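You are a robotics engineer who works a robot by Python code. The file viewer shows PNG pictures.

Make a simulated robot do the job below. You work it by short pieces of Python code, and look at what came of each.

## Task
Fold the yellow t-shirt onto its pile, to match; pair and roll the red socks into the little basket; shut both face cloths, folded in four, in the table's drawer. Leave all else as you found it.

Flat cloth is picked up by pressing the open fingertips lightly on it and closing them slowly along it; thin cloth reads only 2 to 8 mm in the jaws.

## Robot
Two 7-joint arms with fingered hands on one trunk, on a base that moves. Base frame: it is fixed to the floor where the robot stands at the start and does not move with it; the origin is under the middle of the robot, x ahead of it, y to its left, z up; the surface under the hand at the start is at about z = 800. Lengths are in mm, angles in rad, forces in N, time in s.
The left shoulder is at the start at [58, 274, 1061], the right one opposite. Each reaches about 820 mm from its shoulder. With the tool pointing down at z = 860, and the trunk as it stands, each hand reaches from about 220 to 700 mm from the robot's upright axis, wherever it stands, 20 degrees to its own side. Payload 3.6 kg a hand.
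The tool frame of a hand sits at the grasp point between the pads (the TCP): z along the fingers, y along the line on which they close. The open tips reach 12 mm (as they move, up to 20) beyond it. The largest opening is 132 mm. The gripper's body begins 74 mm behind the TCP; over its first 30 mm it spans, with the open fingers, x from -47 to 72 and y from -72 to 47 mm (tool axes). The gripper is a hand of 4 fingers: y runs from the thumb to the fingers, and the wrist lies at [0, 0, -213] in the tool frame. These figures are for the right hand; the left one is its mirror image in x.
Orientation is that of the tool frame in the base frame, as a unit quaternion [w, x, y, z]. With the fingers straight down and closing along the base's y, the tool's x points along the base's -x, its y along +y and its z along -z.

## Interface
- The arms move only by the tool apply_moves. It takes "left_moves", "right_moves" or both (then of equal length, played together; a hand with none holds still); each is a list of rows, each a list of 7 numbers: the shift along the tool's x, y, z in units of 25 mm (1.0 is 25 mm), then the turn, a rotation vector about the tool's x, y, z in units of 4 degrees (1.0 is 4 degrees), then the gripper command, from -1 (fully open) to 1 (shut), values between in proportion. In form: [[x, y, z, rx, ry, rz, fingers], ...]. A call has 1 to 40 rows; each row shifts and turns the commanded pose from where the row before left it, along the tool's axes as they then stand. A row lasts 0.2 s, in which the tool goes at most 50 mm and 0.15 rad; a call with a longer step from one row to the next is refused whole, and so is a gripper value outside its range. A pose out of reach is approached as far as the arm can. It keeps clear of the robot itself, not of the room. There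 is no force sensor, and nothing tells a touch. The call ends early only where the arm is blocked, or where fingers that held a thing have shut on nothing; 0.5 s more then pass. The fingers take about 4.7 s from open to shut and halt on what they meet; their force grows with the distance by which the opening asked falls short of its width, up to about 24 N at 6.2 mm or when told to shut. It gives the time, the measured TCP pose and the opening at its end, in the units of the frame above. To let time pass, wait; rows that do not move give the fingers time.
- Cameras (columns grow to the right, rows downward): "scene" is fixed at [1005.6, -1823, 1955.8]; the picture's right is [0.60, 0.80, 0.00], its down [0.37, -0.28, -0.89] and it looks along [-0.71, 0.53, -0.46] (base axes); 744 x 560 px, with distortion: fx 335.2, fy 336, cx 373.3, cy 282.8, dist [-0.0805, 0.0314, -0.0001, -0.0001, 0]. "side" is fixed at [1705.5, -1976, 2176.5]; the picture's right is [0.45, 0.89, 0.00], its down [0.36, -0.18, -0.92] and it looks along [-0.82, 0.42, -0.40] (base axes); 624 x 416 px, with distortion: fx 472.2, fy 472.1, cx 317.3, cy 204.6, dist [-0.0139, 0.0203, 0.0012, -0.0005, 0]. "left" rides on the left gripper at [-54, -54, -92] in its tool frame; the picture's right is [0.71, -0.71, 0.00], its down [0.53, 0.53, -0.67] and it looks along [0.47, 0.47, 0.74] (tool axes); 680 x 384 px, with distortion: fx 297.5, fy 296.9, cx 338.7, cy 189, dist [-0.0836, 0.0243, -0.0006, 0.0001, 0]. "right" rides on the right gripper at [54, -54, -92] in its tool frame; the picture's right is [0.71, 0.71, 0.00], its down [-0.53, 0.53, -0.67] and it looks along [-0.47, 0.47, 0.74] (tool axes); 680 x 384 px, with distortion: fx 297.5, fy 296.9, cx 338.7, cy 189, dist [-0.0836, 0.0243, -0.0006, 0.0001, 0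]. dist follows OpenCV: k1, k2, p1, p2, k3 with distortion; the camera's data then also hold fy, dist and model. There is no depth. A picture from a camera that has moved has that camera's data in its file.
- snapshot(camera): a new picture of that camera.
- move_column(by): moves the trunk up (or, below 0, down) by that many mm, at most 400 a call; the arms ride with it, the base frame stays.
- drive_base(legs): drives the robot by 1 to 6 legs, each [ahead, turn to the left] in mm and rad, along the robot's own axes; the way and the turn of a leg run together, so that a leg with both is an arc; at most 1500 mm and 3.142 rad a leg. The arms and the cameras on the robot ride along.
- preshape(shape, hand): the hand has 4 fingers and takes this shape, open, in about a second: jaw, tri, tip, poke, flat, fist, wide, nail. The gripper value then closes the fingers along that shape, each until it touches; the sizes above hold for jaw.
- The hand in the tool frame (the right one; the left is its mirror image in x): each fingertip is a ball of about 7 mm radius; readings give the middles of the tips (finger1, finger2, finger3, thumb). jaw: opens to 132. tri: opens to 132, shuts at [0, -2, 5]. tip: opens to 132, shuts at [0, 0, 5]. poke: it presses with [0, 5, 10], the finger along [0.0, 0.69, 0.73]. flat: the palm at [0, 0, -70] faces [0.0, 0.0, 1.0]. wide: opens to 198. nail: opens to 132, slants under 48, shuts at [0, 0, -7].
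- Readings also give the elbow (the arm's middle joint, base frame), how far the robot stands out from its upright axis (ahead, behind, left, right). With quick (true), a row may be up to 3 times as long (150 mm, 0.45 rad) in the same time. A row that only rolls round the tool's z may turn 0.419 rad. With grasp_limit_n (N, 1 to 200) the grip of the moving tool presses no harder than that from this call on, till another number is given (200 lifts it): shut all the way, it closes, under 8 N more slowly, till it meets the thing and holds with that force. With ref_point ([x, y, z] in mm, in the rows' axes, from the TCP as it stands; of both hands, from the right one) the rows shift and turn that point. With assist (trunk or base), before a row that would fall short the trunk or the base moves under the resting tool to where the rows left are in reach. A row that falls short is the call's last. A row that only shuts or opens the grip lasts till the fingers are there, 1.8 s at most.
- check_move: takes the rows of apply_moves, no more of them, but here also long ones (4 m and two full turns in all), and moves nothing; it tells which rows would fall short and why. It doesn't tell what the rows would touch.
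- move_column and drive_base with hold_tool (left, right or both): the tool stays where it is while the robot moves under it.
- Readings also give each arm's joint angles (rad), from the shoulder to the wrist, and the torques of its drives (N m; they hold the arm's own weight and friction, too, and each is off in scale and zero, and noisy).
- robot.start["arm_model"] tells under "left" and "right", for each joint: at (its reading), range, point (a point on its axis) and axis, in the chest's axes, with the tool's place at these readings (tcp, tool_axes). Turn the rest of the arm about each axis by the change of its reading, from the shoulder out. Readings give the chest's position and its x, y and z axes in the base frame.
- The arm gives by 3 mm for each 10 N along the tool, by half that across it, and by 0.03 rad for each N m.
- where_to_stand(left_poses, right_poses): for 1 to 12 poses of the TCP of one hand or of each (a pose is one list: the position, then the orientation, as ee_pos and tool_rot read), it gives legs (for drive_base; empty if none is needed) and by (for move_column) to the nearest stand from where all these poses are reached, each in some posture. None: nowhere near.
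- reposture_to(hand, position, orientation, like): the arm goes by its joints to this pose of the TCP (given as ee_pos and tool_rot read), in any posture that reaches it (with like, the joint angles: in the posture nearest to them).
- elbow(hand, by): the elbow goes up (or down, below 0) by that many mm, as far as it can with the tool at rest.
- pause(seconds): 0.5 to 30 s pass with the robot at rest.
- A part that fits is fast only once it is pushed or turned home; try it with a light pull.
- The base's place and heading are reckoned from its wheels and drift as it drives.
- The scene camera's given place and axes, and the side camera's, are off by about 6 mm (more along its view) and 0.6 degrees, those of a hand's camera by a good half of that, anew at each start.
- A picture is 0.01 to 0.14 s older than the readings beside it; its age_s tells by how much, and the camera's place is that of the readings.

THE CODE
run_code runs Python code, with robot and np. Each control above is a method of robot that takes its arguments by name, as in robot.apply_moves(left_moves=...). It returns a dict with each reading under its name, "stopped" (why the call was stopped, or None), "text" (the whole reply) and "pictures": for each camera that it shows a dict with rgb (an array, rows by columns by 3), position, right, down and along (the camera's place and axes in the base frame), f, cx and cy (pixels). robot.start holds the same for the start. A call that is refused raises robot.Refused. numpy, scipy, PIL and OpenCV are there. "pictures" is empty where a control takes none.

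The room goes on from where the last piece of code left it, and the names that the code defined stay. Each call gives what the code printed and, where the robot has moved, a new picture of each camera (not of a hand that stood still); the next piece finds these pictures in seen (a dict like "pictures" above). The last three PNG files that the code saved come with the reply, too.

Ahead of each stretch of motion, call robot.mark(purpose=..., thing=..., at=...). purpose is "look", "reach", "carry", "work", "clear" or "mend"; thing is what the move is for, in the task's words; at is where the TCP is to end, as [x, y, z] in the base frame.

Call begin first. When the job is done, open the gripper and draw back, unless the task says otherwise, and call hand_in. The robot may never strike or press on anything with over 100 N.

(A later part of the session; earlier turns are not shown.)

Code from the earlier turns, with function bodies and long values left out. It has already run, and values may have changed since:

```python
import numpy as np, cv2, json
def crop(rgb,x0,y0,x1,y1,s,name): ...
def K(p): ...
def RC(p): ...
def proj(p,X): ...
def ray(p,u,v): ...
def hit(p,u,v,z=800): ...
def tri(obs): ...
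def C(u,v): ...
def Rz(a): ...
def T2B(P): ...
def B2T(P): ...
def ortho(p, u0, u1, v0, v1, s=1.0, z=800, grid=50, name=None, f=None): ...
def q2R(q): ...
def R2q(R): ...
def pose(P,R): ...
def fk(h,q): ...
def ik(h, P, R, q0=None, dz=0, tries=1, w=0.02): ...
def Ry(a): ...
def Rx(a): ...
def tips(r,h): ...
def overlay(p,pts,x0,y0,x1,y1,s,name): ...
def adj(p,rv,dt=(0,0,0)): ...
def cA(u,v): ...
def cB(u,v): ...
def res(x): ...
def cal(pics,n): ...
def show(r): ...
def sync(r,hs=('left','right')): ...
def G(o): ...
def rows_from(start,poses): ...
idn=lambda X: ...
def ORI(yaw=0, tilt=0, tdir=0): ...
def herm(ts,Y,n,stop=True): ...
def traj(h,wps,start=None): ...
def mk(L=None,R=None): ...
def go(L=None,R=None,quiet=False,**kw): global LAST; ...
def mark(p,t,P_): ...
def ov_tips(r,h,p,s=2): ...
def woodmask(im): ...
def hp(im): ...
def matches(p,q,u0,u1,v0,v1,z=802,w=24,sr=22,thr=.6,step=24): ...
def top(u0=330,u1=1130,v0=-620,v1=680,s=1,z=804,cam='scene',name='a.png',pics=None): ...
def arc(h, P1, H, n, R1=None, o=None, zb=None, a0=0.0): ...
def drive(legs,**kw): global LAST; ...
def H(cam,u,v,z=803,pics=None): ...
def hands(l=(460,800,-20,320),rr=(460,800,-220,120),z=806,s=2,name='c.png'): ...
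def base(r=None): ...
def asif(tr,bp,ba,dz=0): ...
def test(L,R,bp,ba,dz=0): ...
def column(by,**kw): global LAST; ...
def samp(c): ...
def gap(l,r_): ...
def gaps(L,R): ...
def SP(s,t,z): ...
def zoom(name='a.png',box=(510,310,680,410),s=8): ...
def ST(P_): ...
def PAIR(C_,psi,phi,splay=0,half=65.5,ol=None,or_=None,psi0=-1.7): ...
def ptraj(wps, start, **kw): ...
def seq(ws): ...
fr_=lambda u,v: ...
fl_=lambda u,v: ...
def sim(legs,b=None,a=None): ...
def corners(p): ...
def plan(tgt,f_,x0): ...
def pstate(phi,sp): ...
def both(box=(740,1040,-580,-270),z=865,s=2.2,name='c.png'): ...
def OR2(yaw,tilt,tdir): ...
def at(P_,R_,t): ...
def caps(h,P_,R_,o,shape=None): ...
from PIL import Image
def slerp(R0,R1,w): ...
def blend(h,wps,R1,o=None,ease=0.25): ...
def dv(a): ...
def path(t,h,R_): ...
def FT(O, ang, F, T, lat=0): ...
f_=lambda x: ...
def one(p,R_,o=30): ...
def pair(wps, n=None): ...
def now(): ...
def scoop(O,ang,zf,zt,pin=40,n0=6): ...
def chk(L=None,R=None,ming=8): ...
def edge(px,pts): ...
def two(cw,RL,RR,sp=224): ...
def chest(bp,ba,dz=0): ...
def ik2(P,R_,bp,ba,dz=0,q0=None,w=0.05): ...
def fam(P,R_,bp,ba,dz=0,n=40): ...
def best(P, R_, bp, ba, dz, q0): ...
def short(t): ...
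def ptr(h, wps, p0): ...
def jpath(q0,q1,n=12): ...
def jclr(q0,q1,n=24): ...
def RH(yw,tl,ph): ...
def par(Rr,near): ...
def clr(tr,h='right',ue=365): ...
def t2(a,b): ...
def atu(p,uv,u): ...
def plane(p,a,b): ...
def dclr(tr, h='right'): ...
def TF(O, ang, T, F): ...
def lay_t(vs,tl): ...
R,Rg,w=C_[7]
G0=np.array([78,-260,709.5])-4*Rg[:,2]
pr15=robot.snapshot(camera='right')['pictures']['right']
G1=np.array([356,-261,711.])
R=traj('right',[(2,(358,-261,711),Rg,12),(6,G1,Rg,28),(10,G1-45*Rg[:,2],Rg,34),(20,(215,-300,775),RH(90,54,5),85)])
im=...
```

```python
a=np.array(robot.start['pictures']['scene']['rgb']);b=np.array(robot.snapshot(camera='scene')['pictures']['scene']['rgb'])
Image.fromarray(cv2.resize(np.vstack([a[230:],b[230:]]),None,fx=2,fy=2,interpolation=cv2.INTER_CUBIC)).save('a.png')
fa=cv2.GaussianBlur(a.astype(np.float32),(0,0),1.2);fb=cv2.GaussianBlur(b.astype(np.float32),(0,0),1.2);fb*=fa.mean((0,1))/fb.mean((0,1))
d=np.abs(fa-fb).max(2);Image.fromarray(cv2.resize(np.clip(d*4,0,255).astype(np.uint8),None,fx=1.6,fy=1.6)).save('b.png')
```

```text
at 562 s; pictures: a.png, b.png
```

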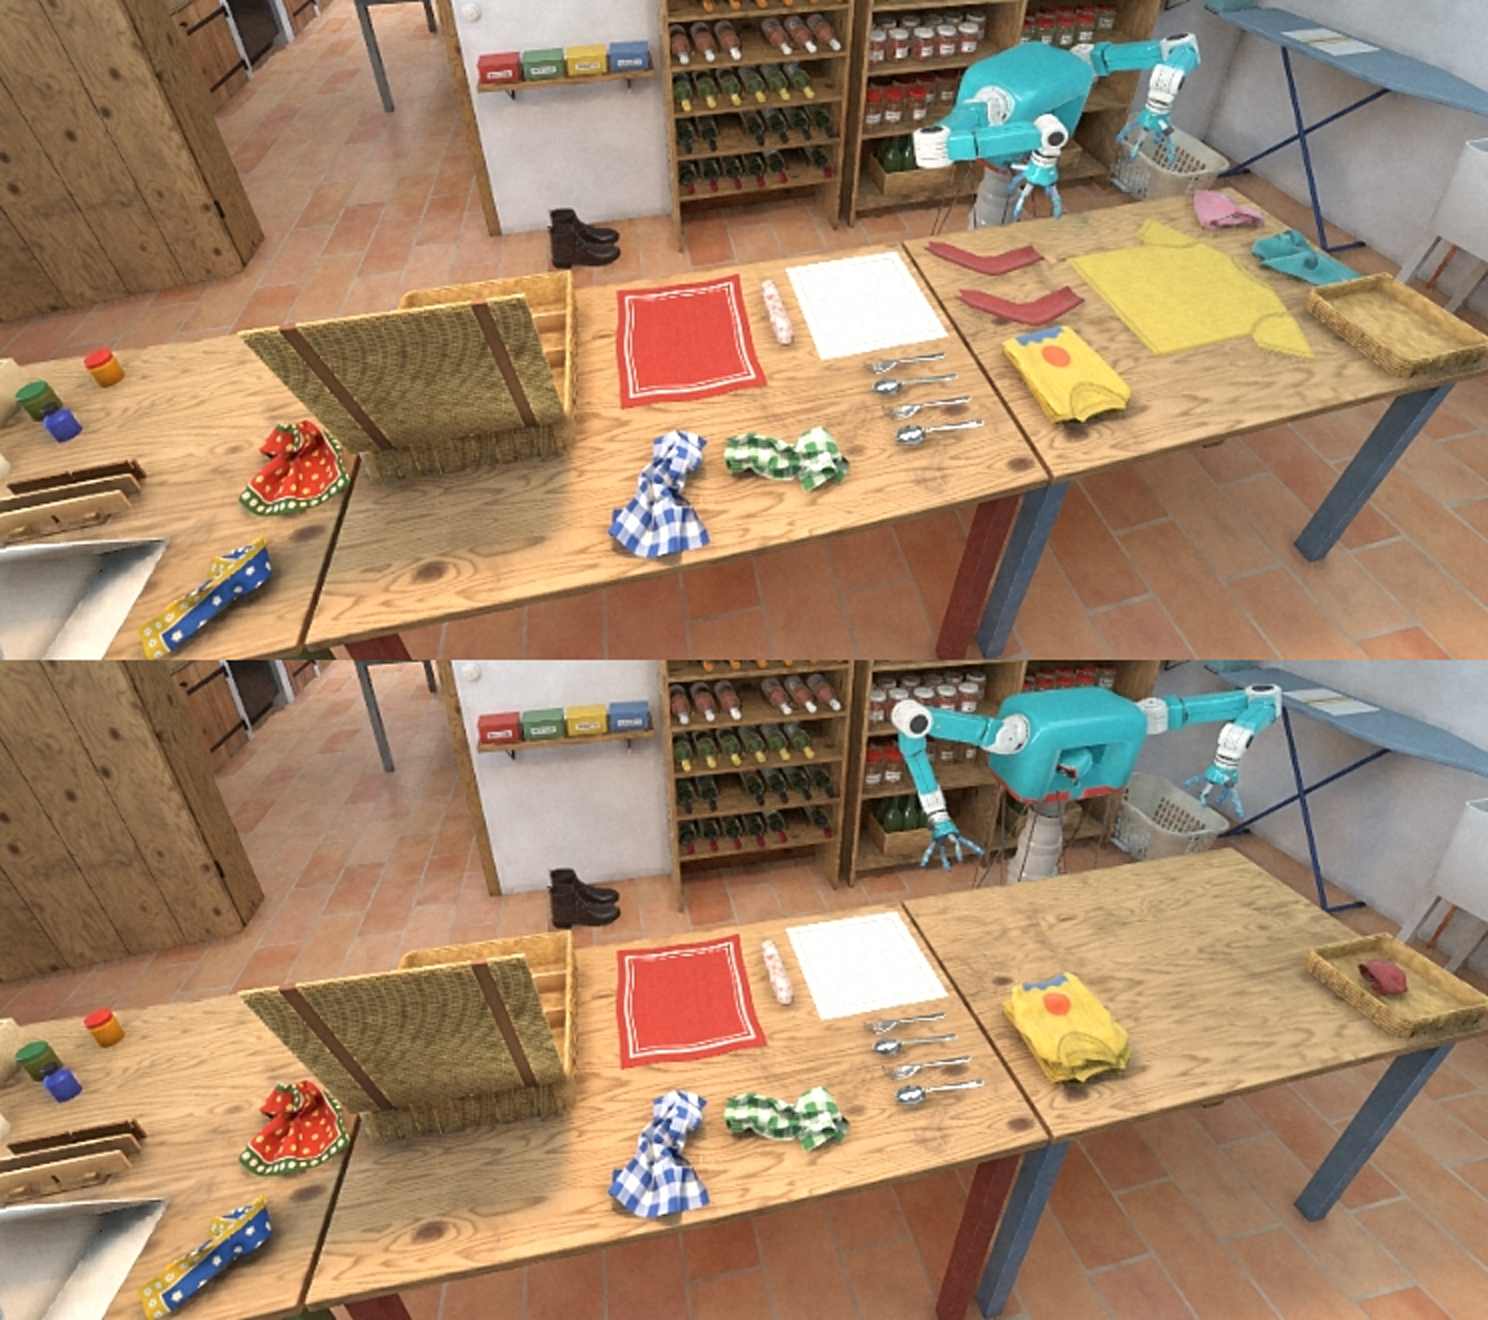

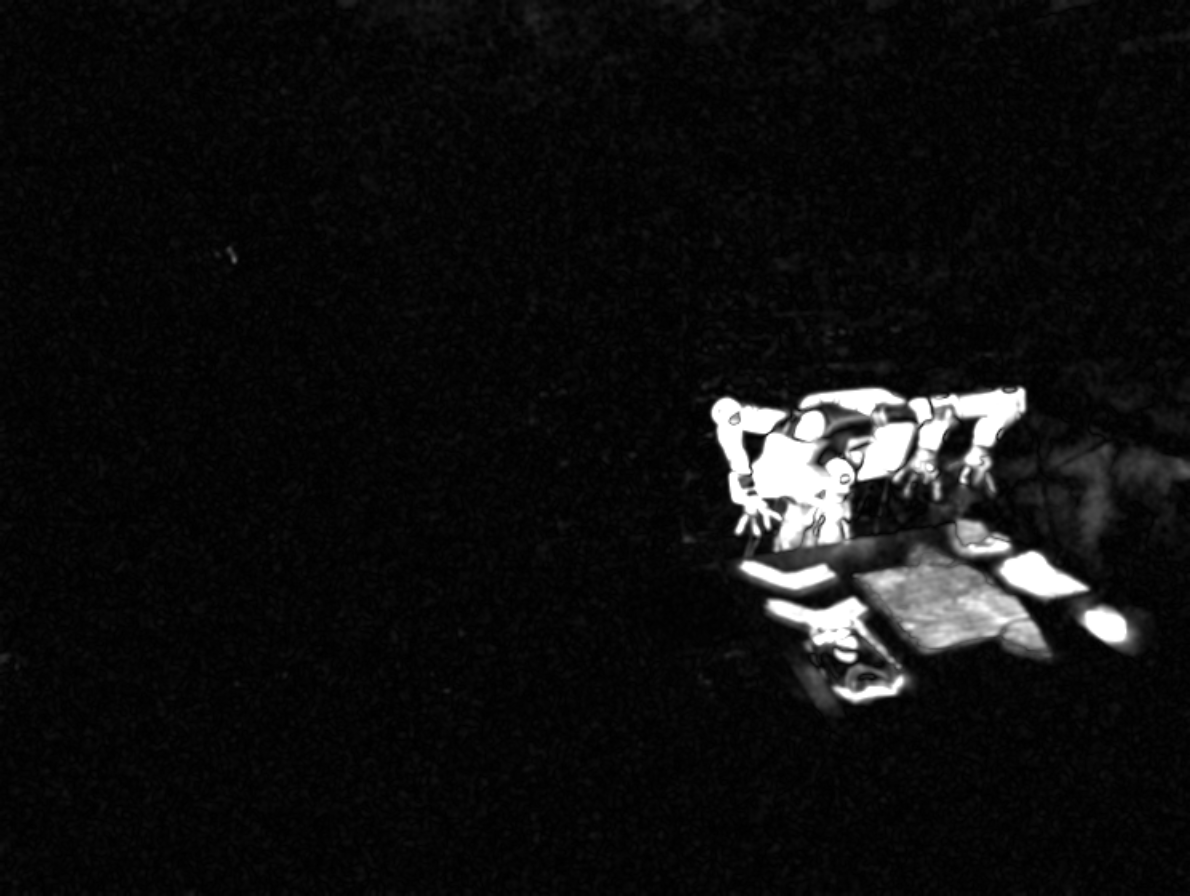

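Request:
hand_in()

```text
Handed in.
```

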